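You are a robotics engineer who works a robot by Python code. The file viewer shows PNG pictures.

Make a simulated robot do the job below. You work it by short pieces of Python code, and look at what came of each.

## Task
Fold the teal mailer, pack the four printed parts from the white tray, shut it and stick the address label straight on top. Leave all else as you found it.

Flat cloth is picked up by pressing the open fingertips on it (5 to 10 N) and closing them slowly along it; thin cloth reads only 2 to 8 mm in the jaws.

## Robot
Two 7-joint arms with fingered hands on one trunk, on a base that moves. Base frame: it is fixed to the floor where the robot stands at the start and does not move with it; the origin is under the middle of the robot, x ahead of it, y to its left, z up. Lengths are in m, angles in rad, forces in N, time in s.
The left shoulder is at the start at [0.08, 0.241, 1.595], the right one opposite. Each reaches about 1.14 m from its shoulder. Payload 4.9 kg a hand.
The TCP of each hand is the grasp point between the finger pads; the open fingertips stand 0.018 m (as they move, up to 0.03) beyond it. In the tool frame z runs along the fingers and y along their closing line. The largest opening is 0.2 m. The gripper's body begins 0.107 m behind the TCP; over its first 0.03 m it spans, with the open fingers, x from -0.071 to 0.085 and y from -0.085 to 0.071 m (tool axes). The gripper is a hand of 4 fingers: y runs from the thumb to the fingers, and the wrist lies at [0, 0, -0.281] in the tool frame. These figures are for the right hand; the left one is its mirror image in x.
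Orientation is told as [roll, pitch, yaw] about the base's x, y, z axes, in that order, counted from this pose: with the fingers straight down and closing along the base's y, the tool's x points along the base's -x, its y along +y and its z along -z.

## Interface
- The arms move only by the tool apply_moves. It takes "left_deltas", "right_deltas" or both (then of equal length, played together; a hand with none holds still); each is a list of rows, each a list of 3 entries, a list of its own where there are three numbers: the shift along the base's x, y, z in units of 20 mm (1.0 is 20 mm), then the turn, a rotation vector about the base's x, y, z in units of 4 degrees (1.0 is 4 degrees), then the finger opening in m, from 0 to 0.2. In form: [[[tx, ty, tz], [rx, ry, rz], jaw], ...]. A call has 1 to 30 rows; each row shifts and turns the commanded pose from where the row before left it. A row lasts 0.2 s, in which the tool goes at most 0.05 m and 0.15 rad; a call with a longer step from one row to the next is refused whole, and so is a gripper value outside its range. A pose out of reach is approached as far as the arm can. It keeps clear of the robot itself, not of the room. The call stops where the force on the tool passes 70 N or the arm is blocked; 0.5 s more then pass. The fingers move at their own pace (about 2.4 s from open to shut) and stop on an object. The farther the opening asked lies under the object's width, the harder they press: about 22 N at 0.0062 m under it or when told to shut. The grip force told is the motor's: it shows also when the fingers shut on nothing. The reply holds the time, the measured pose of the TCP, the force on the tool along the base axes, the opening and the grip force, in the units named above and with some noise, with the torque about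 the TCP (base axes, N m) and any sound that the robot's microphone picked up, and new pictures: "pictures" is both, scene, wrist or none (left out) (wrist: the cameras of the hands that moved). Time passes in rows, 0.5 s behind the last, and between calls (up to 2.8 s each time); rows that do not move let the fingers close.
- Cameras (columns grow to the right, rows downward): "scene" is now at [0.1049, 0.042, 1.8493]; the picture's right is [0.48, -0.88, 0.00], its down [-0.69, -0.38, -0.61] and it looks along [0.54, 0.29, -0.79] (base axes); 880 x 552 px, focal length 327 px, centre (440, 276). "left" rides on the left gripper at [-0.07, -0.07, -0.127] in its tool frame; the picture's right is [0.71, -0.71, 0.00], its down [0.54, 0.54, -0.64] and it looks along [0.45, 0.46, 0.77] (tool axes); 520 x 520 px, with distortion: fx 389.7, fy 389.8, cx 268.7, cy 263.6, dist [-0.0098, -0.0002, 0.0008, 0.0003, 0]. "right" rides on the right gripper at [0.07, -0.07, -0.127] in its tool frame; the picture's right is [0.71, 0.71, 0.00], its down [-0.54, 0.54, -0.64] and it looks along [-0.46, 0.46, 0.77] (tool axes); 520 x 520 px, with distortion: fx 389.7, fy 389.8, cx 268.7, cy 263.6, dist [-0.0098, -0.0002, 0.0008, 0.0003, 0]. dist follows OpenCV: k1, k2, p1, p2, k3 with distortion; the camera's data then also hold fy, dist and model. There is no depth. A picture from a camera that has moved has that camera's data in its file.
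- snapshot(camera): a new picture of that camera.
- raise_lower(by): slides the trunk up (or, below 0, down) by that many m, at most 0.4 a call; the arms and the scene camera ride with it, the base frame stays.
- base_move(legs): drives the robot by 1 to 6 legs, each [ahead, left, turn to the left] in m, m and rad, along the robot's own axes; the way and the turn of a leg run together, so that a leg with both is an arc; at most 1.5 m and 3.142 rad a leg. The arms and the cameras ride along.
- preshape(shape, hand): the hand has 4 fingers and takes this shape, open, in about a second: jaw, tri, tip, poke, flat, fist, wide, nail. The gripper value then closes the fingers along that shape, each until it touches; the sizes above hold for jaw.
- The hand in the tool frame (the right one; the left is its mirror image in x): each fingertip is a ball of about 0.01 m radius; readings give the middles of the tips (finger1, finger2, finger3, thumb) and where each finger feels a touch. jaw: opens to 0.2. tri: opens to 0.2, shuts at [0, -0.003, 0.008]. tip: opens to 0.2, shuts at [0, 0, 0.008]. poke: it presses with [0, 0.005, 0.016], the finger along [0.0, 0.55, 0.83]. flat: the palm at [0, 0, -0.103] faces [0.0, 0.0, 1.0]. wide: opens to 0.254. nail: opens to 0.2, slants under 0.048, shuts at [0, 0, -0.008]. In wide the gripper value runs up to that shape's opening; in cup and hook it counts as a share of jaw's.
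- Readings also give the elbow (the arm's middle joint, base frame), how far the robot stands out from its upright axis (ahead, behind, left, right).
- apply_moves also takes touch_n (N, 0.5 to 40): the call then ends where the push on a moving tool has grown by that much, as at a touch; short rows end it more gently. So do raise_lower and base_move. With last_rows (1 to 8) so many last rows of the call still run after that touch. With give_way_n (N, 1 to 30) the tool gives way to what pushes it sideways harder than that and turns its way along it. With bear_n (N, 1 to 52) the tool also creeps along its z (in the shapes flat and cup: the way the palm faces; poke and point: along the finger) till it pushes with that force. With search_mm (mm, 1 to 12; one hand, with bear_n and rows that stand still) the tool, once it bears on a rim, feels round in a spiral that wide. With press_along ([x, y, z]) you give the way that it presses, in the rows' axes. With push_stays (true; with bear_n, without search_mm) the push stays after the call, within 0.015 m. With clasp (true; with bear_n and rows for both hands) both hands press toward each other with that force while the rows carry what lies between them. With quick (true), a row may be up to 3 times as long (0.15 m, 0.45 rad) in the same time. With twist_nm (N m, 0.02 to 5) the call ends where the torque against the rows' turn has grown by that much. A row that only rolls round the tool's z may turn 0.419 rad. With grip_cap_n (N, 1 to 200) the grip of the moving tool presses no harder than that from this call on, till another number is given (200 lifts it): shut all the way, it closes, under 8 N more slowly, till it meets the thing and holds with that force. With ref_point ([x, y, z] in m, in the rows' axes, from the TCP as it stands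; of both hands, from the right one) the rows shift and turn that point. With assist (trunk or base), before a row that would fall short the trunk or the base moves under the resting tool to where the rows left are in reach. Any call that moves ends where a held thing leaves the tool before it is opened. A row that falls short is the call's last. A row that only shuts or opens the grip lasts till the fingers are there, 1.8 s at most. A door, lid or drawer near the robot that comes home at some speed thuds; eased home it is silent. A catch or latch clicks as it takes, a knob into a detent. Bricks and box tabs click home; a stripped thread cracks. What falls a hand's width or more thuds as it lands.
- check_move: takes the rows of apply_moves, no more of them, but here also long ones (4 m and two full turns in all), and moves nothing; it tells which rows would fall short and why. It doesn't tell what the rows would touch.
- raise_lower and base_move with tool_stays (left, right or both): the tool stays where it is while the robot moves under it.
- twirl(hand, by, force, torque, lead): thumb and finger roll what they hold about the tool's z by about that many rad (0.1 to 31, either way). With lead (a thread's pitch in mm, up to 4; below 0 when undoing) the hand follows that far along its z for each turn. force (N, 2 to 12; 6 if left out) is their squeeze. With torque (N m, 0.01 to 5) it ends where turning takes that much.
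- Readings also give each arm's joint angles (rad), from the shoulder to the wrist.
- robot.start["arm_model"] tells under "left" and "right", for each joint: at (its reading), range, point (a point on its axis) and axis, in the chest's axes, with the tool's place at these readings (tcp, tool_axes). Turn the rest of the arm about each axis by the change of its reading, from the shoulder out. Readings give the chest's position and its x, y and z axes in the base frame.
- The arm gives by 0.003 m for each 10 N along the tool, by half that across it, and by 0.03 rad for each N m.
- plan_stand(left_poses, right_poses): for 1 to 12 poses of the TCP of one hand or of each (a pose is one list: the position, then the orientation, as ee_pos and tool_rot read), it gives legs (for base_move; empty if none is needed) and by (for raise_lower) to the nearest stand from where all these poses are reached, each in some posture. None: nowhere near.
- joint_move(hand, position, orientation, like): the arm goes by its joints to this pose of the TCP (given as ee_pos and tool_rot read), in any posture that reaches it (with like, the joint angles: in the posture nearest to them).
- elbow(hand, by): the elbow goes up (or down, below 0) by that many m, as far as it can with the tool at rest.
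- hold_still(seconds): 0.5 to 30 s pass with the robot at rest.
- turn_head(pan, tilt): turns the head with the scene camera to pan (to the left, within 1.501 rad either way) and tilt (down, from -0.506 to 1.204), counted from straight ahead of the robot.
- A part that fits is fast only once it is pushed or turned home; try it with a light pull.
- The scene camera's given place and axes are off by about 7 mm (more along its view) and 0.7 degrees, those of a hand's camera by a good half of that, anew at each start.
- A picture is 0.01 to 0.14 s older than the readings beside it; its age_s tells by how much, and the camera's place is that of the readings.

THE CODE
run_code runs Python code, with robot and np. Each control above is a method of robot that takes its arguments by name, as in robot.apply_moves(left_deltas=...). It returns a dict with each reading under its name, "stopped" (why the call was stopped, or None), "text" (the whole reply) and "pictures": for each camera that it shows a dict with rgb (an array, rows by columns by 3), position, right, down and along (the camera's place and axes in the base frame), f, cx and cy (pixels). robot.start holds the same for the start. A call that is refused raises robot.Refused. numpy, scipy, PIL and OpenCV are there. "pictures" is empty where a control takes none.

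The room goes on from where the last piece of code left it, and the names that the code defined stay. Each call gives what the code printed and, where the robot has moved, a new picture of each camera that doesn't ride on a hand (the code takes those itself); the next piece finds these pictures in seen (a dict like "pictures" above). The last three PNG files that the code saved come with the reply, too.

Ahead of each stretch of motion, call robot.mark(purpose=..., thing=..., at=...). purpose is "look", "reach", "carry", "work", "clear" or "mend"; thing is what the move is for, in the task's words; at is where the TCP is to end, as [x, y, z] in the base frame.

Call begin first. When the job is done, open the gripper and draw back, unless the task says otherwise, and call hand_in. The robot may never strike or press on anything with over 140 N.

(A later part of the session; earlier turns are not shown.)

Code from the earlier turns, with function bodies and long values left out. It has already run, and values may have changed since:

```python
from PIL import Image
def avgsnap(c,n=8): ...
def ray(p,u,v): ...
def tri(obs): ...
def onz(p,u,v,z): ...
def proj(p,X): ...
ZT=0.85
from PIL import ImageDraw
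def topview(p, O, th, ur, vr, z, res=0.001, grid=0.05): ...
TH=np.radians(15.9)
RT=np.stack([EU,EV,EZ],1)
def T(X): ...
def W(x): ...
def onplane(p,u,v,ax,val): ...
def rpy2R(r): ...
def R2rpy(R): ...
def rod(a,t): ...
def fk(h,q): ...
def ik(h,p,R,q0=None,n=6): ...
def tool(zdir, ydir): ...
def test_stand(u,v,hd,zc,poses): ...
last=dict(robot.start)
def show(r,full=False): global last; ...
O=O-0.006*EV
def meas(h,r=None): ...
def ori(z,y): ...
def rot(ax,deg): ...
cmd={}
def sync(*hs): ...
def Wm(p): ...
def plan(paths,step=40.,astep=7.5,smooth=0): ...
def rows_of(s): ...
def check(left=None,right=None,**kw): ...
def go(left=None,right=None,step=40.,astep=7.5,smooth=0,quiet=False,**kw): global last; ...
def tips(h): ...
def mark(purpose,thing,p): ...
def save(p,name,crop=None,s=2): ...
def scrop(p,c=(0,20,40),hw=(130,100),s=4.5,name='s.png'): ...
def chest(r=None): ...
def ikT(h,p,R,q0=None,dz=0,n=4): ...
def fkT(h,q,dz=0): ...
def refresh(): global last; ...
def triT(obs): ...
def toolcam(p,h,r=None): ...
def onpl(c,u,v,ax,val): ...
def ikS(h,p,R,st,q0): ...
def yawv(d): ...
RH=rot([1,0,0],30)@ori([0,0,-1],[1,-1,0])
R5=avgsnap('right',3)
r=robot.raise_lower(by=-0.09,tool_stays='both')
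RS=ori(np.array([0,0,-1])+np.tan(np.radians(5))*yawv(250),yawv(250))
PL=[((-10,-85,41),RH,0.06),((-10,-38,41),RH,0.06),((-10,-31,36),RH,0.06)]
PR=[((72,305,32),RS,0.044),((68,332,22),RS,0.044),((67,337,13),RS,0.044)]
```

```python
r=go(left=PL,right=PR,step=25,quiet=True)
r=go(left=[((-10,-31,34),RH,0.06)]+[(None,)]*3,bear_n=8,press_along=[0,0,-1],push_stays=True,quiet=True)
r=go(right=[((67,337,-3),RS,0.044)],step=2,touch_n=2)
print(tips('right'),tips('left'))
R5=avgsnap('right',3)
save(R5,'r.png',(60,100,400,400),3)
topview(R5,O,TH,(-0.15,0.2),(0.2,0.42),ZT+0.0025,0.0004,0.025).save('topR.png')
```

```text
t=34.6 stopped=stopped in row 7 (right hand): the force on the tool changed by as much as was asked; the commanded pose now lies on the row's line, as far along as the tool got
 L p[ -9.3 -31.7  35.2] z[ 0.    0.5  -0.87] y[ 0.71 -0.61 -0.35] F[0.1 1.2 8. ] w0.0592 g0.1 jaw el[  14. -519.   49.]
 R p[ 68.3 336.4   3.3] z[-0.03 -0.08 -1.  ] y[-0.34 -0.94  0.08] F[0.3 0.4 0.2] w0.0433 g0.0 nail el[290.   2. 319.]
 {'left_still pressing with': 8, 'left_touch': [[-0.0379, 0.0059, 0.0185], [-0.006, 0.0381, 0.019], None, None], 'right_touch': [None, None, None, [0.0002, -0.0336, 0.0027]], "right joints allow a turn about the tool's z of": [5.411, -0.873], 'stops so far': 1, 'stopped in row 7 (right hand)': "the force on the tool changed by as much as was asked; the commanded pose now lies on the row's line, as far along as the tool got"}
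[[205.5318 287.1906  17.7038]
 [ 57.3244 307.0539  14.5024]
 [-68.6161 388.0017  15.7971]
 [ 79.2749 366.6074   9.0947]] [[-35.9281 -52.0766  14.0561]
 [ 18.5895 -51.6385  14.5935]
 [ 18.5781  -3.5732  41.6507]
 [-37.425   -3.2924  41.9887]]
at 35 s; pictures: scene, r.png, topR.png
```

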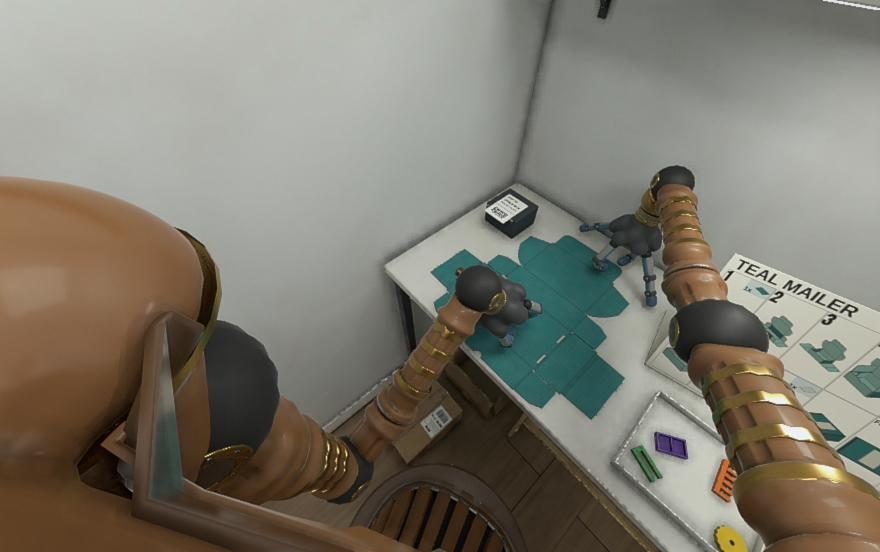

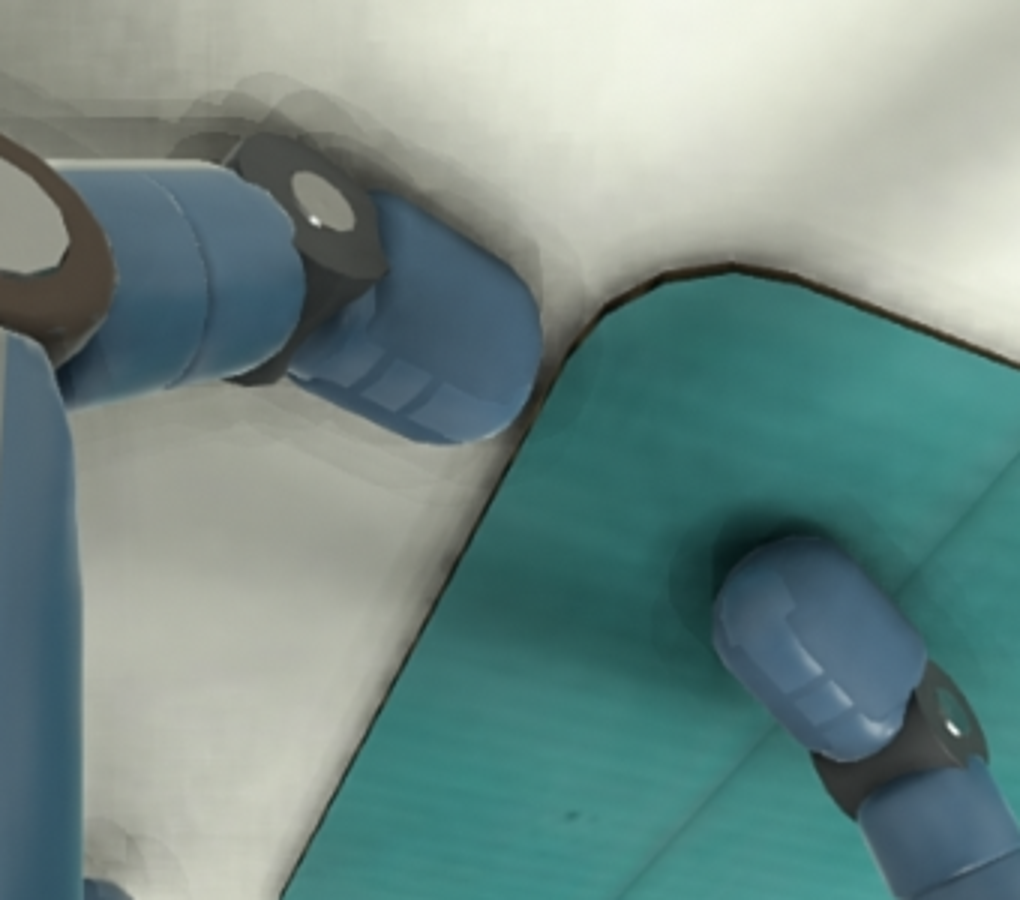

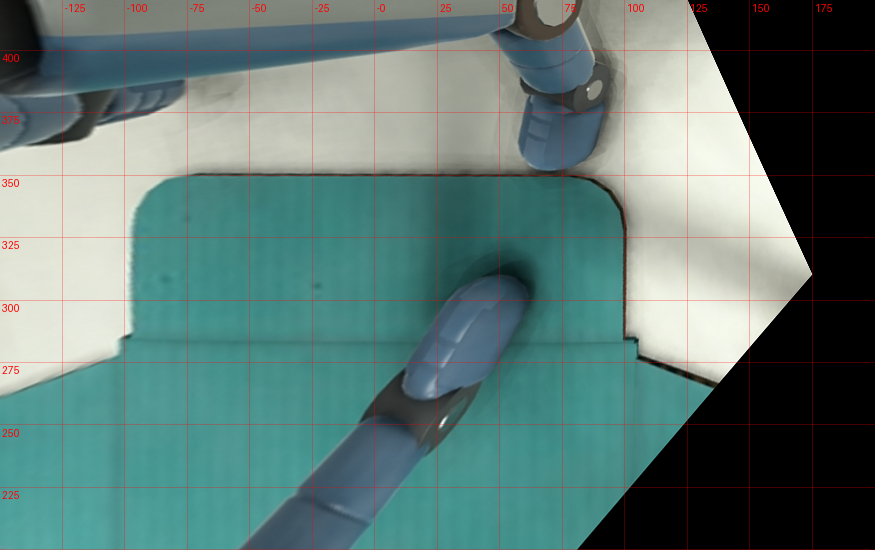

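```python
mark('work','lid and back wall of the teal mailer',(67,320,3))
p0=cmd['right'][0].copy()
r=go(right=[(p0+[0,-18,-0.3],RS,0.044)],step=1.5,touch_n=4)
print(tips('right'),r['right_joint angles'],r['right_fingertips'])
R5=avgsnap('right',3)
save(R5,'r.png',(60,100,400,400),3)
```

```text
t=36.7 stopped=stopped in row 8 (right hand): the force on the tool changed by as much as was asked; the commanded pose now lies on the row's line, as far along as the tool got
 L p[ -9.1 -32.2  35.5] z[-0.    0.5  -0.87] y[ 0.71 -0.61 -0.35] F[-1.   0.4  9.5] w0.0597 g0.0 jaw el[  14. -519.   49.]
 R p[ 68.1 329.4   4.9] z[-0.03 -0.07 -1.  ] y[-0.34 -0.94  0.08] F[0.4 2.4 2.4] w0.0421 g0.1 nail el[299.  -4. 298.]
 {'left_still pressing with': 8, 'left_touch': [[-0.038, 0.006, 0.019], [-0.0066, 0.0382, 0.0187], None, None], 'right_touch': [None, None, None, [0.0038, -0.0291, 0.0022]], "right joints allow a turn about the tool's z of": [5.411, -0.873], 'stops so far': 1, 'stopped in row 8 (right hand)': "the force on the tool changed by as much as was asked; the commanded pose now lies on the row's line, as far along as the tool got"}
[[205.4086 280.3531  18.873 ]
 [ 57.1601 299.9419  15.8832]
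 [-68.9421 380.624   17.8449]
 [ 79.1292 358.2113   9.2108]] [-0.054, 1.03, -0.305, 0.632, 0.323, -1.681, -2.197] [[0.1458, 0.0002, -0.014], [-0.0002, 0.0322, -0.0085], [-0.1463, -0.0002, -0.013], [0.0005, -0.0304, -0.0067]]
at 37 s; pictures: scene, r.png
```

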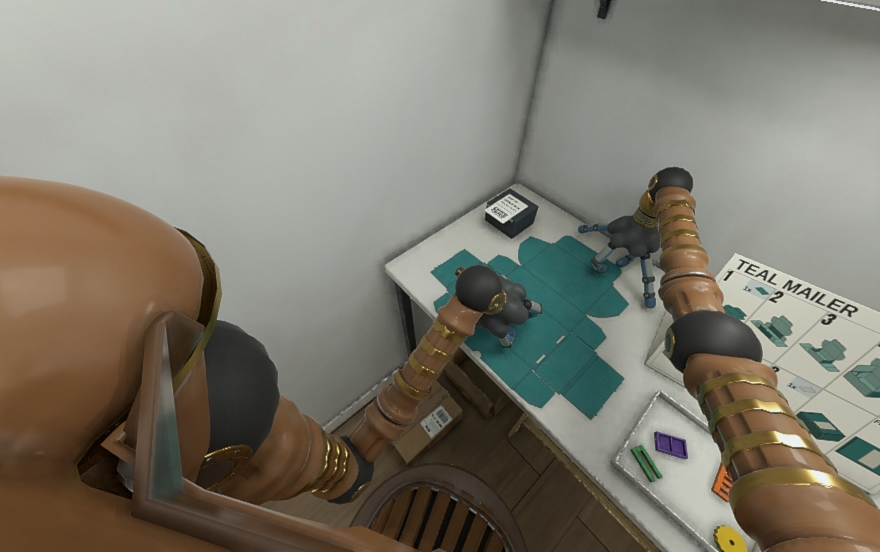

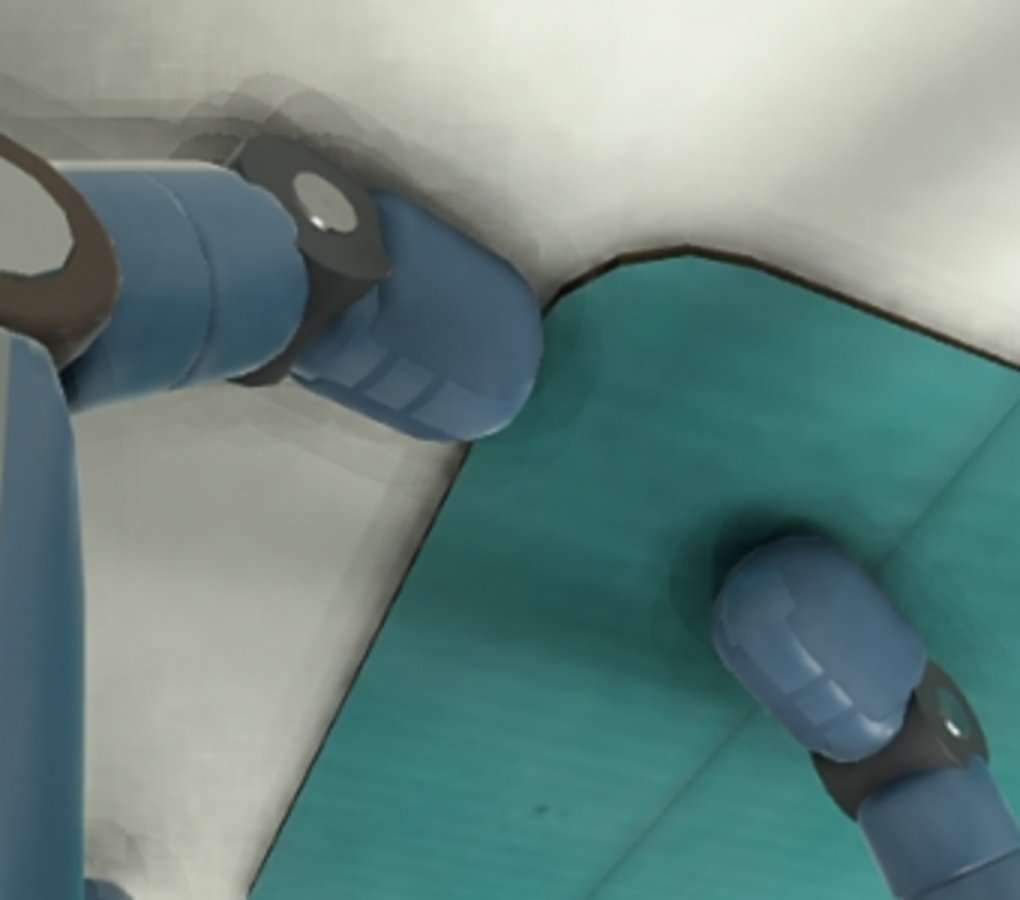

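```python
p0=cmd['right'][0].copy();Rn=cmd['right'][1]
r=go(right=[(p0+[0,-1.5,0],Rn,0.044),(p0+[0,-2.5,4],Rn,0.044),(p0+[0,-3,14],Rn,0.044)],step=1.5)
print(tips('right'),r['right_fingertips'])
R5=avgsnap('right',3)
save(R5,'r.png',(60,100,400,400),3)
```

```text
t=39.4 stopped=None
 L p[-10.5 -31.3  35.1] z[-0.    0.49 -0.87] y[ 0.71 -0.61 -0.35] F[-0.8 -2.6  7.7] w0.0596 g0.0 jaw el[  15. -516.   49.]
 R p[ 67.8 326.7  16.3] z[-0.03 -0.08 -1.  ] y[-0.34 -0.94  0.09] F[ 1.5  5.8 -0.5] w0.0459 g0.1 nail el[303.  -8. 296.]
 {'left_still pressing with': 8, 'left_touch': [[-0.0384, 0.0063, 0.0189], [-0.0045, 0.039, 0.0201], None, None], 'right_touch': [None, None, None, [0.0061, -0.0262, 0.0005]], "right joints allow a turn about the tool's z of": [5.411, -0.873], 'stops so far': 1}
  ! right off cmd by [-0.3  0.3 -2.6] deg 0.5
[[205.2267 277.7103  29.828 ]
 [ 56.9634 297.2801  27.5349]
 [-69.1284 377.974   29.6736]
 [ 79.0787 357.4649  21.5046]] [[0.1458, 0.0002, -0.014], [-0.0002, 0.0322, -0.0085], [-0.1463, -0.0002, -0.013], [0.0, -0.0322, -0.008]]
at 39 s; pictures: scene, r.png
```

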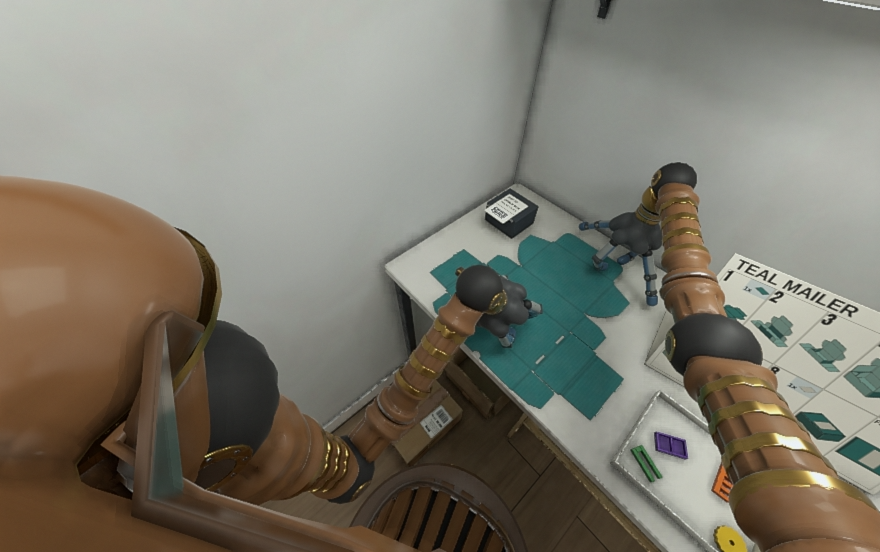

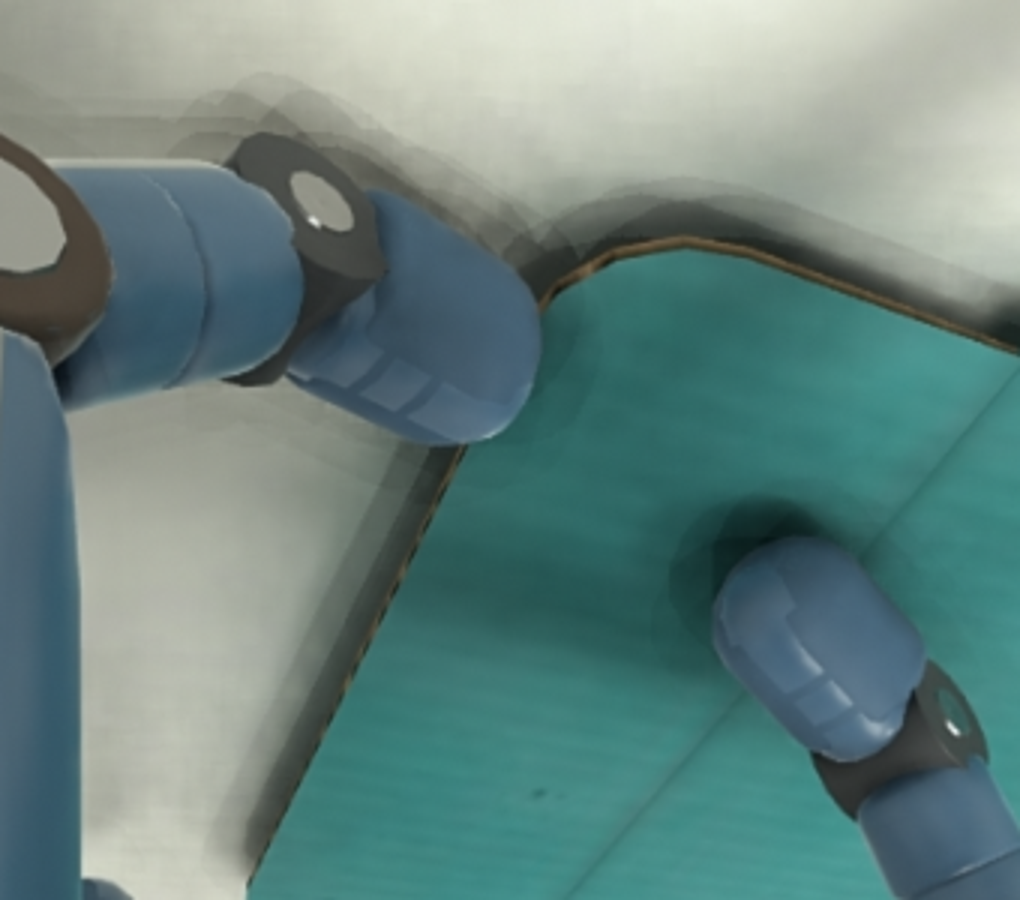

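```python
def touchpt(h,i,r=None):
    r=r or last;t=r.get(h+'_touch')
    if not t or t[i] is None: return None
    p,R=meas(h,r);return p+1000*R@np.array(t[i])
HB=np.array([0,72.,0.])
def arc_pts(c0,H,ax,a0,a1,n):
    ax=np.array(ax,float)
    return [H+rot(ax,(a1-a0)*k/n)@(c0-H) for k in range(1,n+1)]
def lift_to(a1,bear=3.5,n=10):
    c=touchpt('right',3);p,Rn=cmd['right'][:2];pm=meas('right')[0]
    a0=np.degrees(np.arctan2(c[2]-HB[2],c[1]-HB[1]));print('from',c,a0,np.hypot(c[2]-HB[2],c[1]-HB[1]))
    am=np.radians((a0+a1)/2)
    path=[(p+(q-c),Rn,0.044) for q in arc_pts(c,HB,[1,0,0],a0,a1,n)]
    return go(right=path,bear_n=bear,press_along=[float(x) for x in RT@np.array([0,-np.cos(am),-np.sin(am)])])
mark('work','lid and back wall of the teal mailer',(68,310,98))
r=lift_to(20,n=10)
c=touchpt('right',3);print(c, None if c is None else np.hypot(c[2]-HB[2],c[1]-HB[1]))
R5=avgsnap('right',2);S5=avgsnap('scene',3)
save(R5,'r.png',s=1.6);scrop(S5,(0,120,60),(140,110),4)
```

```text
from [ 82.4921 349.0825  13.5331] 2.7961920945920675 277.41280542054636
t=41.9 stopped=None
 L p[-10.6 -30.8  34.6] z[ 0.    0.5  -0.87] y[ 0.71 -0.61 -0.35] F[ 0.5 -0.9  7.8] w0.0594 g0.0 jaw el[  17. -520.   46.]
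 R p[ 67.3 304.2  97.4] z[-0.03 -0.08 -1.  ] y[-0.34 -0.94  0.08] F[ 0.6 -0.3 -0.2] w0.0426 g0.0 nail el[310.  -8. 287.]
 {'left_still pressing with': 8, 'left_touch': [[-0.0385, 0.0061, 0.0194], [-0.0047, 0.0382, 0.0187], None, None], "right joints allow a turn about the tool's z of": [5.585, -1.047], 'stops so far': 1}
None None
at 42 s; pictures: scene, r.png, s.png
```

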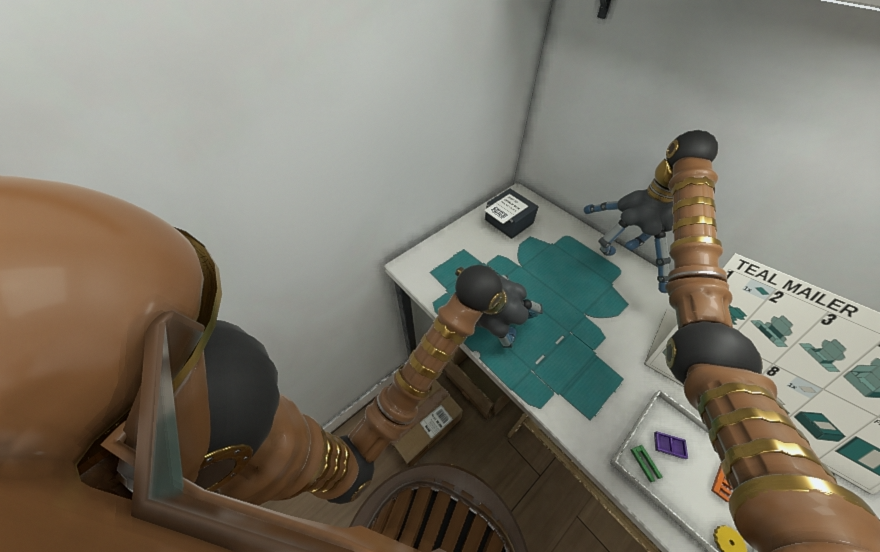

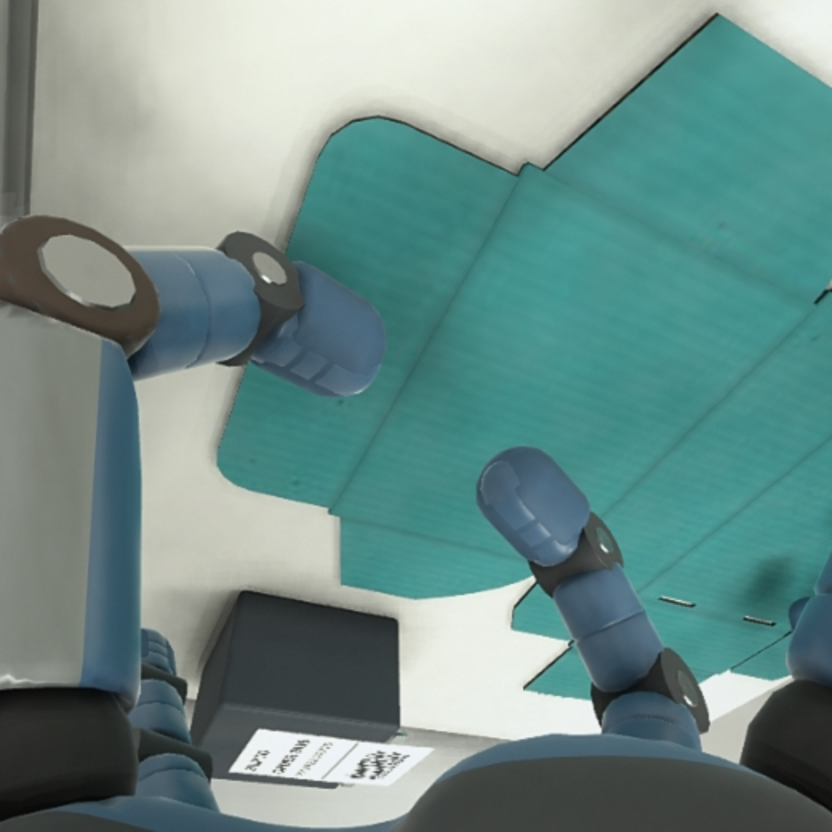

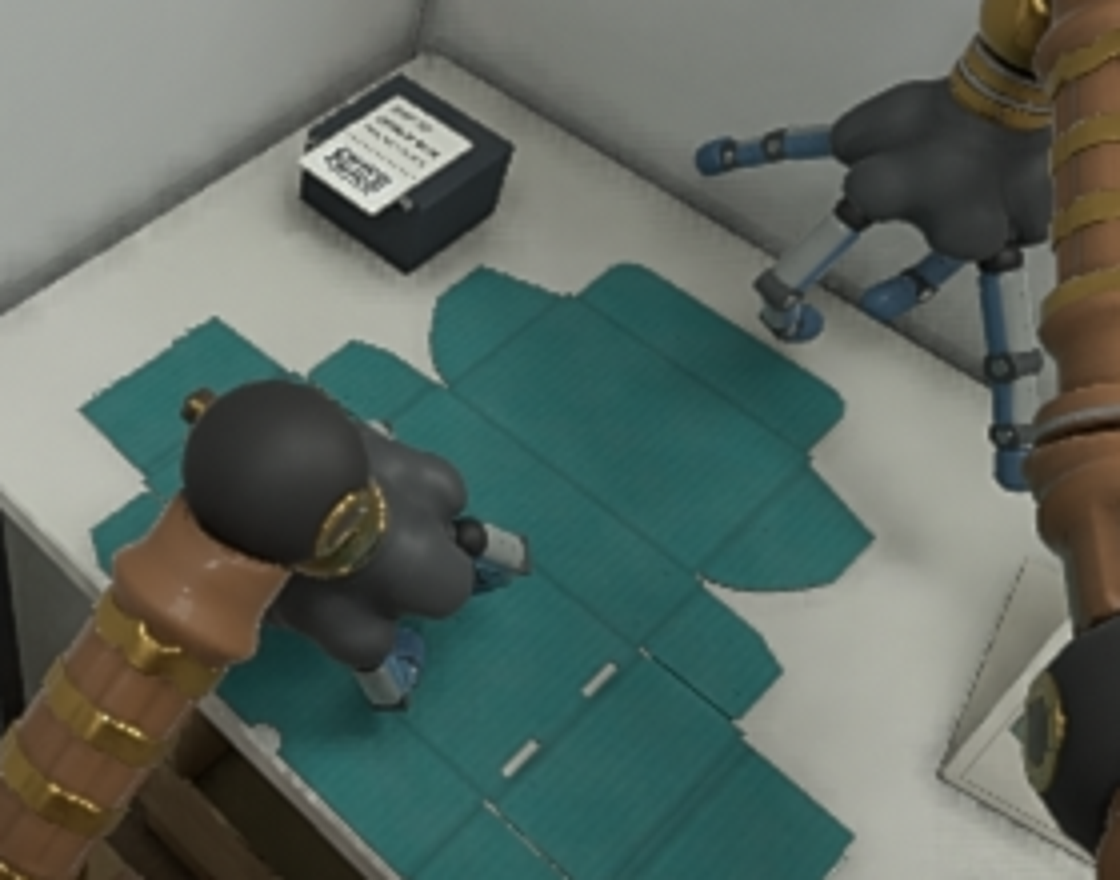

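```python
u,v=proj(S5,W(np.array((0,120,60))/1000));x0,y0=int(u-140),int(v-110)
def sc(x,y): return (S5,x0+x/4,y0+y/4)
def rc(x,y): return (R5,x/1.6,y/1.6)
for n,a_,b_ in [('dust R tip',(874,538),(717,14)),('lid corner R',(810,458),(527,164)),('notch R',(703,580),(817,303)),('dust L tip',(483,265),(341,584)),('lid corner L',(575,296),(330,512)),('ear L',(356,340),(513,629))]:
    print(n,triT([sc(*a_),rc(*b_)]),T(onz(*rc(*b_),ZT+0.001))*1000)
print(r['text'][:1500])
```

```text
dust R tip (array([169.5, 252.9,   9.1]), [0.0026, 0.0026]) [167.0856 248.7868   1.    ]
lid corner R (array([107.2, 281.3,   9. ]), [0.0007, 0.0007]) [104.3199 278.436    1.    ]
notch R (array([110.5, 140.9,   7.4]), [0.0044, 0.0044]) [104.3313 133.7961   1.    ]
dust L tip (array([-162. ,  254.1,    9.2]), [0.0034, 0.0034]) [-168.9789  249.7675    1.    ]
lid corner L (array([-94.8, 282.8,   9.6]), [0.0017, 0.0017]) [-102.8565  279.4462    1.    ]
ear L (array([-176.3,  122.5,    7.8]), [0.0022, 0.0022]) [-183.4672  115.6115    1.    ]
time: 41.9
left_ee_pos: [0.6587, 0.4321, 0.8846]
left_tool_rot: [-0.383, 0.361, 2.563]
left_ft_force: [-0.7, -0.7, 7.8]
left_still pressing with: 8
left_moment: [-0.09, 0.12, -0.04]
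left_gripper_width: 0.0594
left_grasp_force: 0.0
left_shape: jaw
left_fingertips: [[-0.0404, -0.0002, 0.008], [-0.0003, 0.0402, 0.0084], [0.0392, 0.0002, 0.0085], [-0.0001, -0.0397, 0.0083]]
left_touch: [[-0.0385, 0.0061, 0.0194], [-0.0047, 0.0382, 0.0187], -, -]
left_joint angles: [-0.372, -0.045, 0.089, 2.311, 0.042, -1.742, -2.41]
left_elbow: [0.196, 0.2718, 0.8964]
right_ee_pos: [1.0022, 0.449, 0.9474]
right_tool_rot: [0.085, -0.003, 1.498]
right_ft_force: [-0.1, -0.7, -0.2]
right_moment: [-0.01, 0.0, -0.05]
right_gripper_width: 0.0426
right_grasp_force: 0.0
right_shape: nail
right_fingertips: [[0.1458, 0.0002, -0.014], [-0.0002, 0.0322, -0.0085], [-0.1463, -0.0002, -0.013], [-0.0002, -0.0306, -0.0075]]
right_joint angles: [-0.031, 0.991, -0.297, 0.939, 0.339, -1.941, -2.126]
right_elbow: [0.7687, 0.1297, 1.1372]
right joints allow a turn about the tool's z of: [5.585, -1.047]
trunk travel left (down, up): [-0.365, 0.475]
robot x, y, heading: [0.2543, 0.0233, 0.633]
stands out: [0.964, 0.3, 0.342, 0.321]
chest position: [0.2618, 0.0277, 1.3467]
chest axes: [[0.8059, 0.592, -0.0037], [-0.592, 0.806, 0.0], [0.003, 0.0022, 1.0]]
head pan, tilt: [0.496, 0.906]
stops so far: 1
at 42 s; pictures: none, as the robot has not moved
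```

```python
mark('mend','lid edge of the teal mailer',(66,332,12))
r=go(right=[((67,322,55),RS,0.054),((66,332,22),RS,0.054),(None,),(None,)],step=25)
print(r['right_fingertips'],tips('right'))
R5=avgsnap('right',2)
save(R5,'r.png',s=2)
```

```text
t=43.6 stopped=None
 L p[ -9.8 -30.5  35.2] z[-0.    0.5  -0.87] y[ 0.71 -0.61 -0.35] F[ 0.8 -0.3  8.5] w0.0597 g0.0 jaw el[  17. -518.   49.]
 R p[ 65.5 332.1  23.1] z[-0.02 -0.09 -1.  ] y[-0.34 -0.94  0.09] F[-0.9 -0.5 -0.5] w0.0515 g0.0 nail el[293.  -0. 315.]
 {'left_mean force': [0.54, -0.26, 7.62], 'left_still pressing with': 8, 'left_touch': [[-0.0372, 0.0057, 0.0182], [-0.0059, 0.0388, 0.0195], None, None], 'right_mean force': [0.27, 0.12, -0.24], "right joints allow a turn about the tool's z of": [5.411, -0.873], 'stops so far': 1}
[[0.1458, 0.0002, -0.014], [0.0, 0.0357, -0.0038], [-0.1463, -0.0002, -0.013], [-0.0005, -0.0362, -0.0042]] [[202.6498 283.176   38.3708]
 [ 53.3152 299.1056  30.1634]
 [-71.5856 383.7004  34.7094]
 [ 77.4812 366.5403  23.952 ]]
at 44 s; pictures: scene, r.png
```

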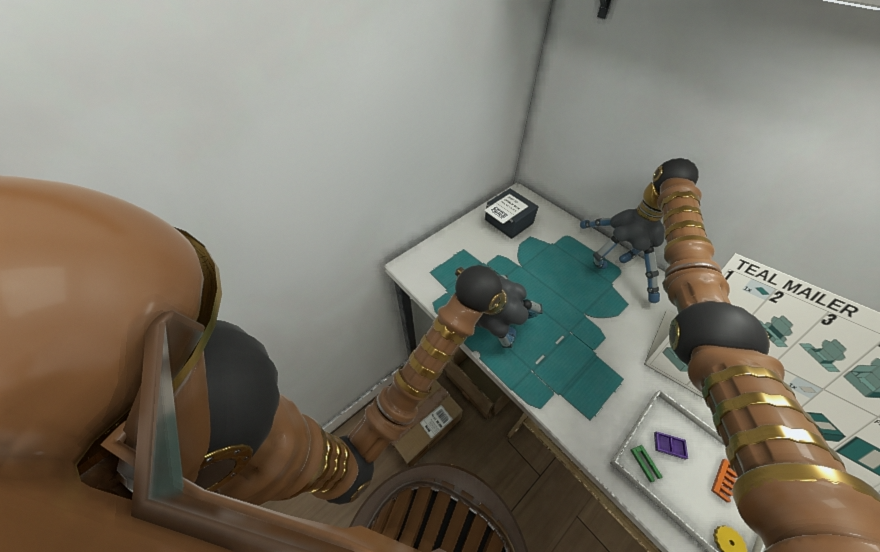

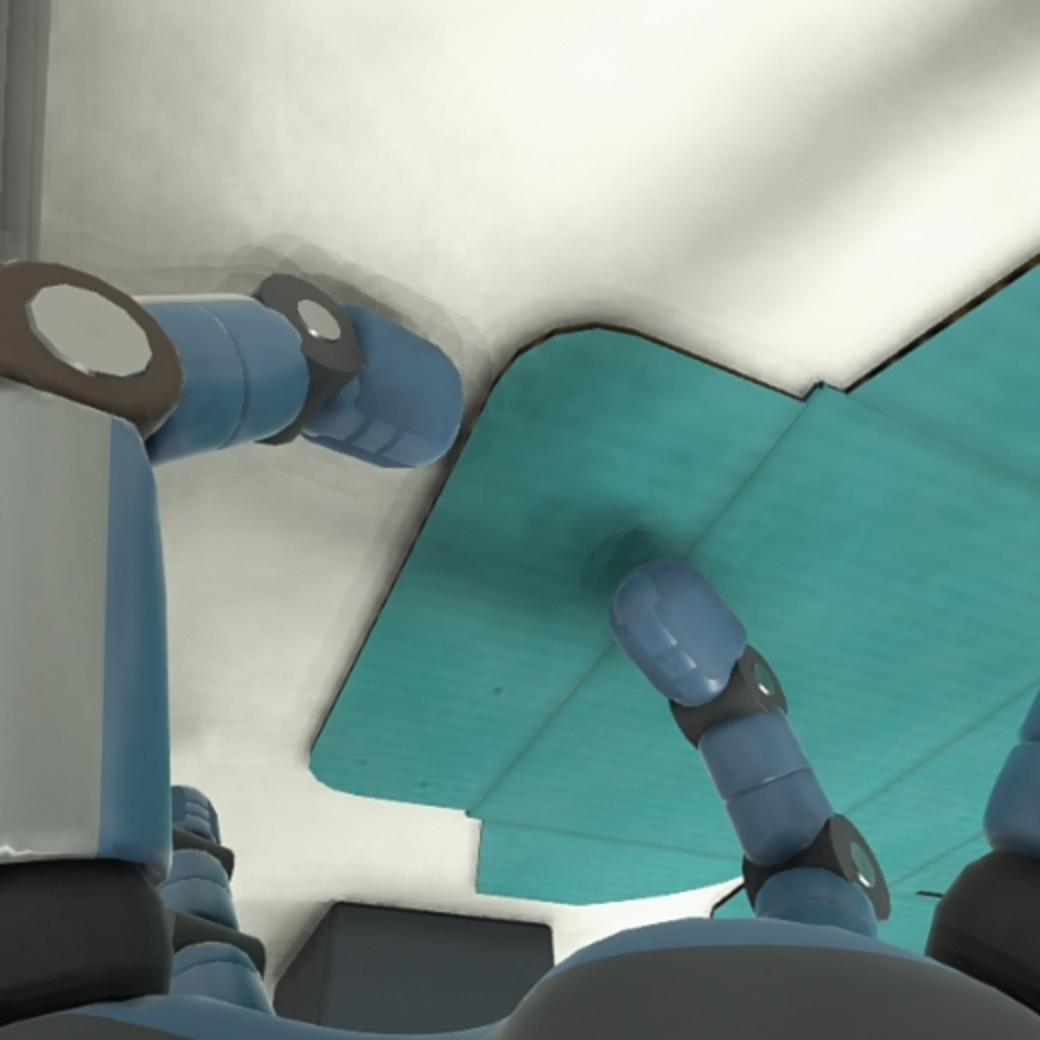

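```python
cr=toolcam(R5,'right');print(onpl(cr,318,320,0,0.0105),onpl(cr,763,679,0,0.0105))
def trel(h,i):
    t=last.get(h+'_touch')
    if not t or t[i] is None: return None
    return np.round((np.array(t[i])-np.array(last[h+'_fingertips'][i]))*1000,1)
r=go(right=[((66,332,2),RS,0.054)],step=2.5,touch_n=2.5)
print('rel',trel('right',3),touchpt('right',3),tips('right')[3])
p0=cmd['right'][0].copy()
mark('work','lid and back wall of the teal mailer',(67,320,8))
r=go(right=[(p0+[0,-3,-1],RS,0.054),(p0+[0,-18,-1],RS,0.054)],step=1.5,touch_n=6)
print('rel',trel('right',3),touchpt('right',3),tips('right')[3])
R5=avgsnap('right',3)
save(R5,'r.png',(60,100,400,400),3)
```

```text
[ 10.5 -56.9 -15.4] [ 10.5  59.1 -17.3]
t=45.6 stopped=stopped in row 7 (right hand): the force on the tool changed by as much as was asked; the commanded pose now lies on the row's line, as far along as the tool got
 L p[ -9.5 -30.6  35.1] z[-0.    0.5  -0.87] y[ 0.71 -0.61 -0.35] F[0.1 0.2 7.6] w0.0596 g0.1 jaw el[  17. -518.   49.]
 R p[ 66.4 333.2   9.6] z[-0.02 -0.09 -1.  ] y[-0.34 -0.94  0.09] F[ 1.2 -0.6  0.8] w0.0534 g0.0 nail el[294.   0. 319.]
 {'left_still pressing with': 8, 'left_touch': [[-0.0375, 0.0056, 0.0185], [-0.0061, 0.0384, 0.019], None, None], 'right_touch': [None, None, None, [-0.0063, -0.0324, 0.0056]], "right joints allow a turn about the tool's z of": [5.411, -0.873], 'stops so far': 1, 'stopped in row 7 (right hand)': "the force on the tool changed by as much as was asked; the commanded pose now lies on the row's line, as far along as the tool got"}
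rel [-6.3  3.2 10.3] [ 71.4281 365.2098   1.0667] [ 78.6912 366.9348  11.0813]
t=48.9 stopped=stopped in row 13 (right hand): the force on the tool changed by as much as was asked; the commanded pose now lies on the row's line, as far along as the tool got
 L p[ -9.4 -30.9  35.4] z[-0.    0.5  -0.87] y[ 0.71 -0.61 -0.35] F[-0.9 -1.6  8.5] w0.0596 g0.0 jaw el[  17. -517.   48.]
 R p[ 66.3 316.9   8.8] z[-0.03 -0.08 -1.  ] y[-0.34 -0.94  0.08] F[1.2 3.6 1.5] w0.0539 g0.1 nail el[306. -12. 286.]
 {'left_still pressing with': 8, 'left_touch': [[-0.0376, 0.0062, 0.0188], [-0.0059, 0.0379, 0.0191], None, None], 'right_touch': [None, None, None, [0.0037, -0.0343, 0.006]], "right joints allow a turn about the tool's z of": [5.411, -0.873], 'stops so far': 1, 'stopped in row 13 (right hand)': "the force on the tool changed by as much as was asked; the commanded pose now lies on the row's line, as far along as the tool got"}
rel [3.4 2.7 9.7] [ 81.2522 347.3635   0.037 ] [ 79.2561 351.7828   9.4935]
at 49 s; pictures: scene, r.png
```

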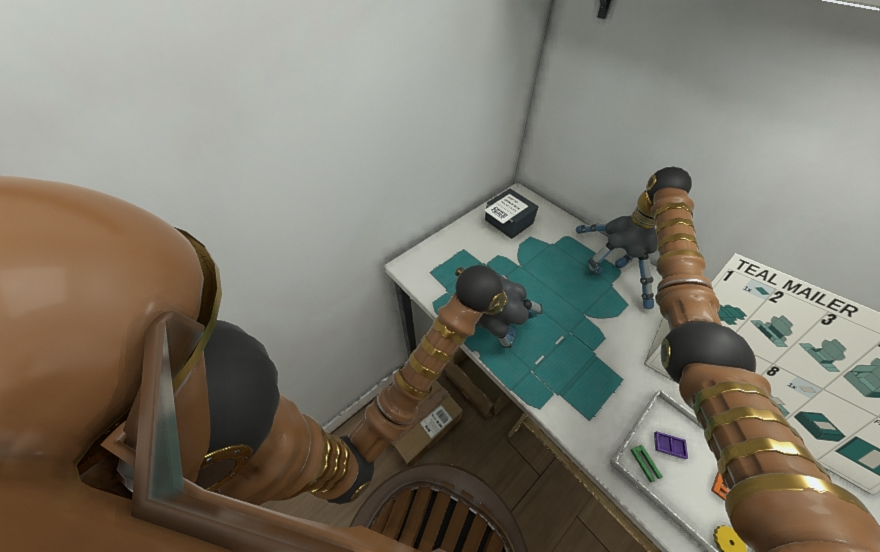

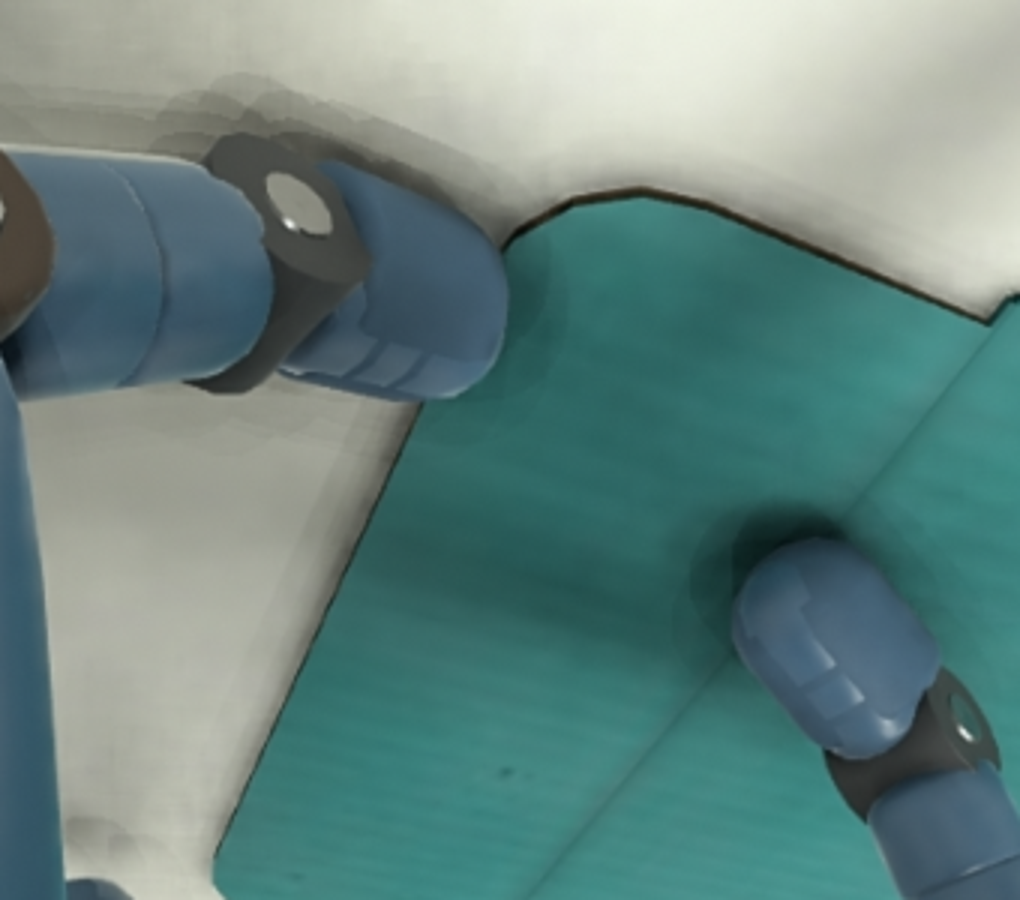

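```python
def arc_path(h,c0,H,ax,angs,inw,jaw,radial):
    p,Rn=cmd[h][:2];out=[]
    for a,d in zip(angs,inw):
        Rm=rot(ax,a);c=H+Rm@(c0-H-d*np.array(radial,float))
        out.append((p+(c-c0),Rn,jaw))
    return out
c0=np.array([83,346,0.5])
r=go(right=arc_path('right',c0,HB,[1,0,0],[0,0.3,0.7,1.2,1.8,2.5,3.3,4.2,5.2,6.4,7.7,9],[1.2,1.6,1.8,2,2,2,2,2,2,2,2,2],0.054,[0,1,0]))
c=touchpt('right',3);print('rel',trel('right',3),c, None if c is None else np.hypot(c[2]-HB[2],c[1]-HB[1]))
R5=avgsnap('right',2);S5=avgsnap('scene',3)
save(R5,'r.png',s=1.6)
```

```text
t=52.5 stopped=None
 L p[ -9.7 -31.7  34.8] z[-0.    0.5  -0.87] y[ 0.71 -0.61 -0.35] F[ 0.  -2.1  8.5] w0.0593 g0.1 jaw el[  15. -519.   45.]
 R p[ 64.1 312.   49.5] z[-0.03 -0.08 -1.  ] y[-0.34 -0.94  0.09] F[ 0.2 -0.3  0.1] w0.0532 g0.0 nail el[308.  -8. 288.]
 {'left_still pressing with': 8, 'left_touch': [[-0.0381, 0.0052, 0.0195], [-0.0049, 0.0383, 0.0186], None, None], "right joints allow a turn about the tool's z of": [5.585, -0.873], 'stops so far': 1}
  ! right off cmd by [-2.2  0.5 -1.8] deg 0.5
rel None None None
at 52 s; pictures: scene, r.png
```

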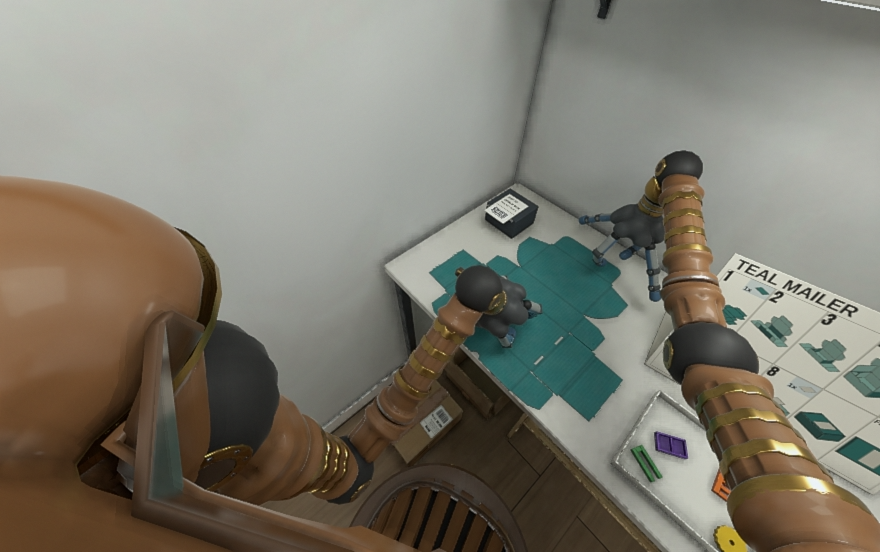

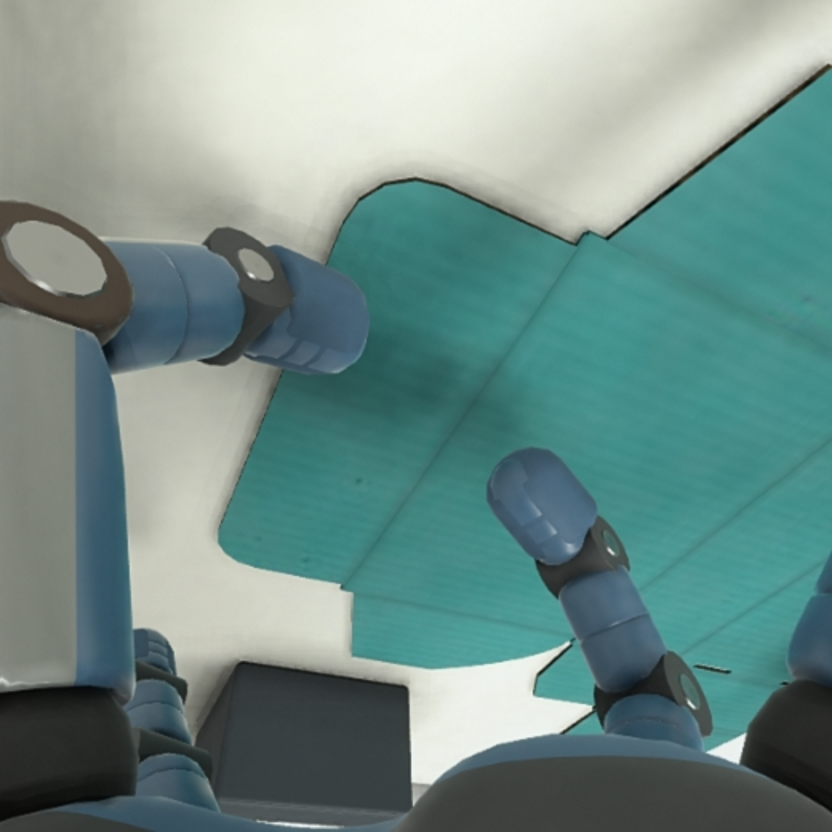

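```python
# blank outline in the box frame (mm)
def mir(P): return [(-x,y) for x,y in P][::-1]
PAN={'base':[(-116,-73.5),(116,-73.5),(116,73.5),(-116,73.5)],
'front':[(-113,-147),(113,-147),(113,-73.5),(-113,-73.5)],
'back':[(-113,73.5),(113,73.5),(113,146),(-113,146)],
'lid':[(-104,146),(104,146),(104,286),(-104,286)],
'tuck':[(-99,286),(99,286),(99,337),(94,347),(82,353),(-82,353),(-94,347),(-99,337)],
'feR':[(113,-144),(158,-141),(183,-128),(183,-80),(178,-75),(113,-75)],
'beR':[(113,75),(178,75),(183,80),(183,128),(158,141),(113,144)],
'dustR':[(104,148),(125,155),(148,178),(167,210),(167,258),(104,280)],
'outR':[(116,-74),(190,-74),(190,74),(116,74)],
'topR':[(190,-71),(197,-71),(197,71),(190,71)],
'inR':[(197,-71),(268,-69),(268,69),(197,71)]}
for k in ['fe','be','dust','out','top','in']: PAN[k+'L']=mir(PAN[k+'R'])
def about(pt,ax,deg):
    M=np.eye(4);M[:3,:3]=rot(ax,deg);pt=np.array(pt,float);M[:3,3]=pt-M[:3,:3]@pt;return M
def boxframes(B,A):
    M0=np.eye(4);M0[:3,:3]=rot([0,0,1],B[2]);M0[:3,3]=[B[0],B[1],B[3] if len(B)>3 else 0.5]
    if len(B)>4: M0=B[4]@M0
    g=lambda k:A.get(k,0);F={'base':M0}
    F['front']=M0@about([0,-73.5,0],[-1,0,0],g('front'));F['back']=M0@about([0,73.5,0],[1,0,0],g('back'))
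    F['lid']=F['back']@about([0,146,0],[1,0,0],g('lid'));F['tuck']=F['lid']@about([0,286,0],[1,0,0],g('tuck'))
    for s,k in ((1,'R'),(-1,'L')):
        ax=[0,-s,0]
        F['fe'+k]=F['front']@about([113*s,0,0],ax,g('fe'+k));F['be'+k]=F['back']@about([113*s,0,0],ax,g('be'+k))
        F['dust'+k]=F['lid']@about([104*s,0,0],ax,g('dust'+k));F['out'+k]=M0@about([116*s,0,0],ax,g('out'+k))
        F['top'+k]=F['out'+k]@about([190*s,0,0],ax,g('top'+k));F['in'+k]=F['top'+k]@about([197*s,0,0],ax,g('in'+k))
    return F
def boxpolys(B,A,dz=0):
    F=boxframes(B,A);return {k:np.array([(F[k]@[x,y,dz,1])[:3] for x,y in PAN[k]]) for k in PAN}
def Wn(P): return O+(np.asarray(P)/1000)@RT.T
def overlay(p,B,A,name,crop=None,s=2,dz=1.5,only=None):
    im=Image.fromarray(p['rgb']);crop=crop or (0,0)+im.size;im=im.crop(crop);im=im.resize((int(im.size[0]*s),int(im.size[1]*s)),Image.BICUBIC);d=ImageDraw.Draw(im)
    for k,P in boxpolys(B,A,dz).items():
        if only and k not in only: continue
        for i in range(len(P)):
            Q=np.linspace(P[i],P[(i+1)%len(P)],8);uv=proj(p,Wn(Q))
            for a_,b_ in zip(uv[:-1],uv[1:]):
                if min(a_[0],b_[0])>-900 and max(np.abs(a_).max(),np.abs(b_).max())<1500: d.line([tuple((a_-crop[:2])*s),tuple((b_-crop[:2])*s)],fill=(255,60,60),width=1)
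    im.save(name)
def cbox(p,c,hw):
    u,v=proj(p,Wn(c));return (int(u-hw[0]),int(v-hw[1]),int(u+hw[0]),int(v+hw[1]))
overlay(R5,(0,-5,0),{},'r.png',s=1.6)
overlay(S5,(0,-5,0),{},'s.png',cbox(S5,(0,60,0),(130,110)),4)
L5=avgsnap('left',2);overlay(L5,(0,-5,0),{},'l.png',s=1.6)
```

```text
at 52 s; pictures: r.png, s.png, l.png
```

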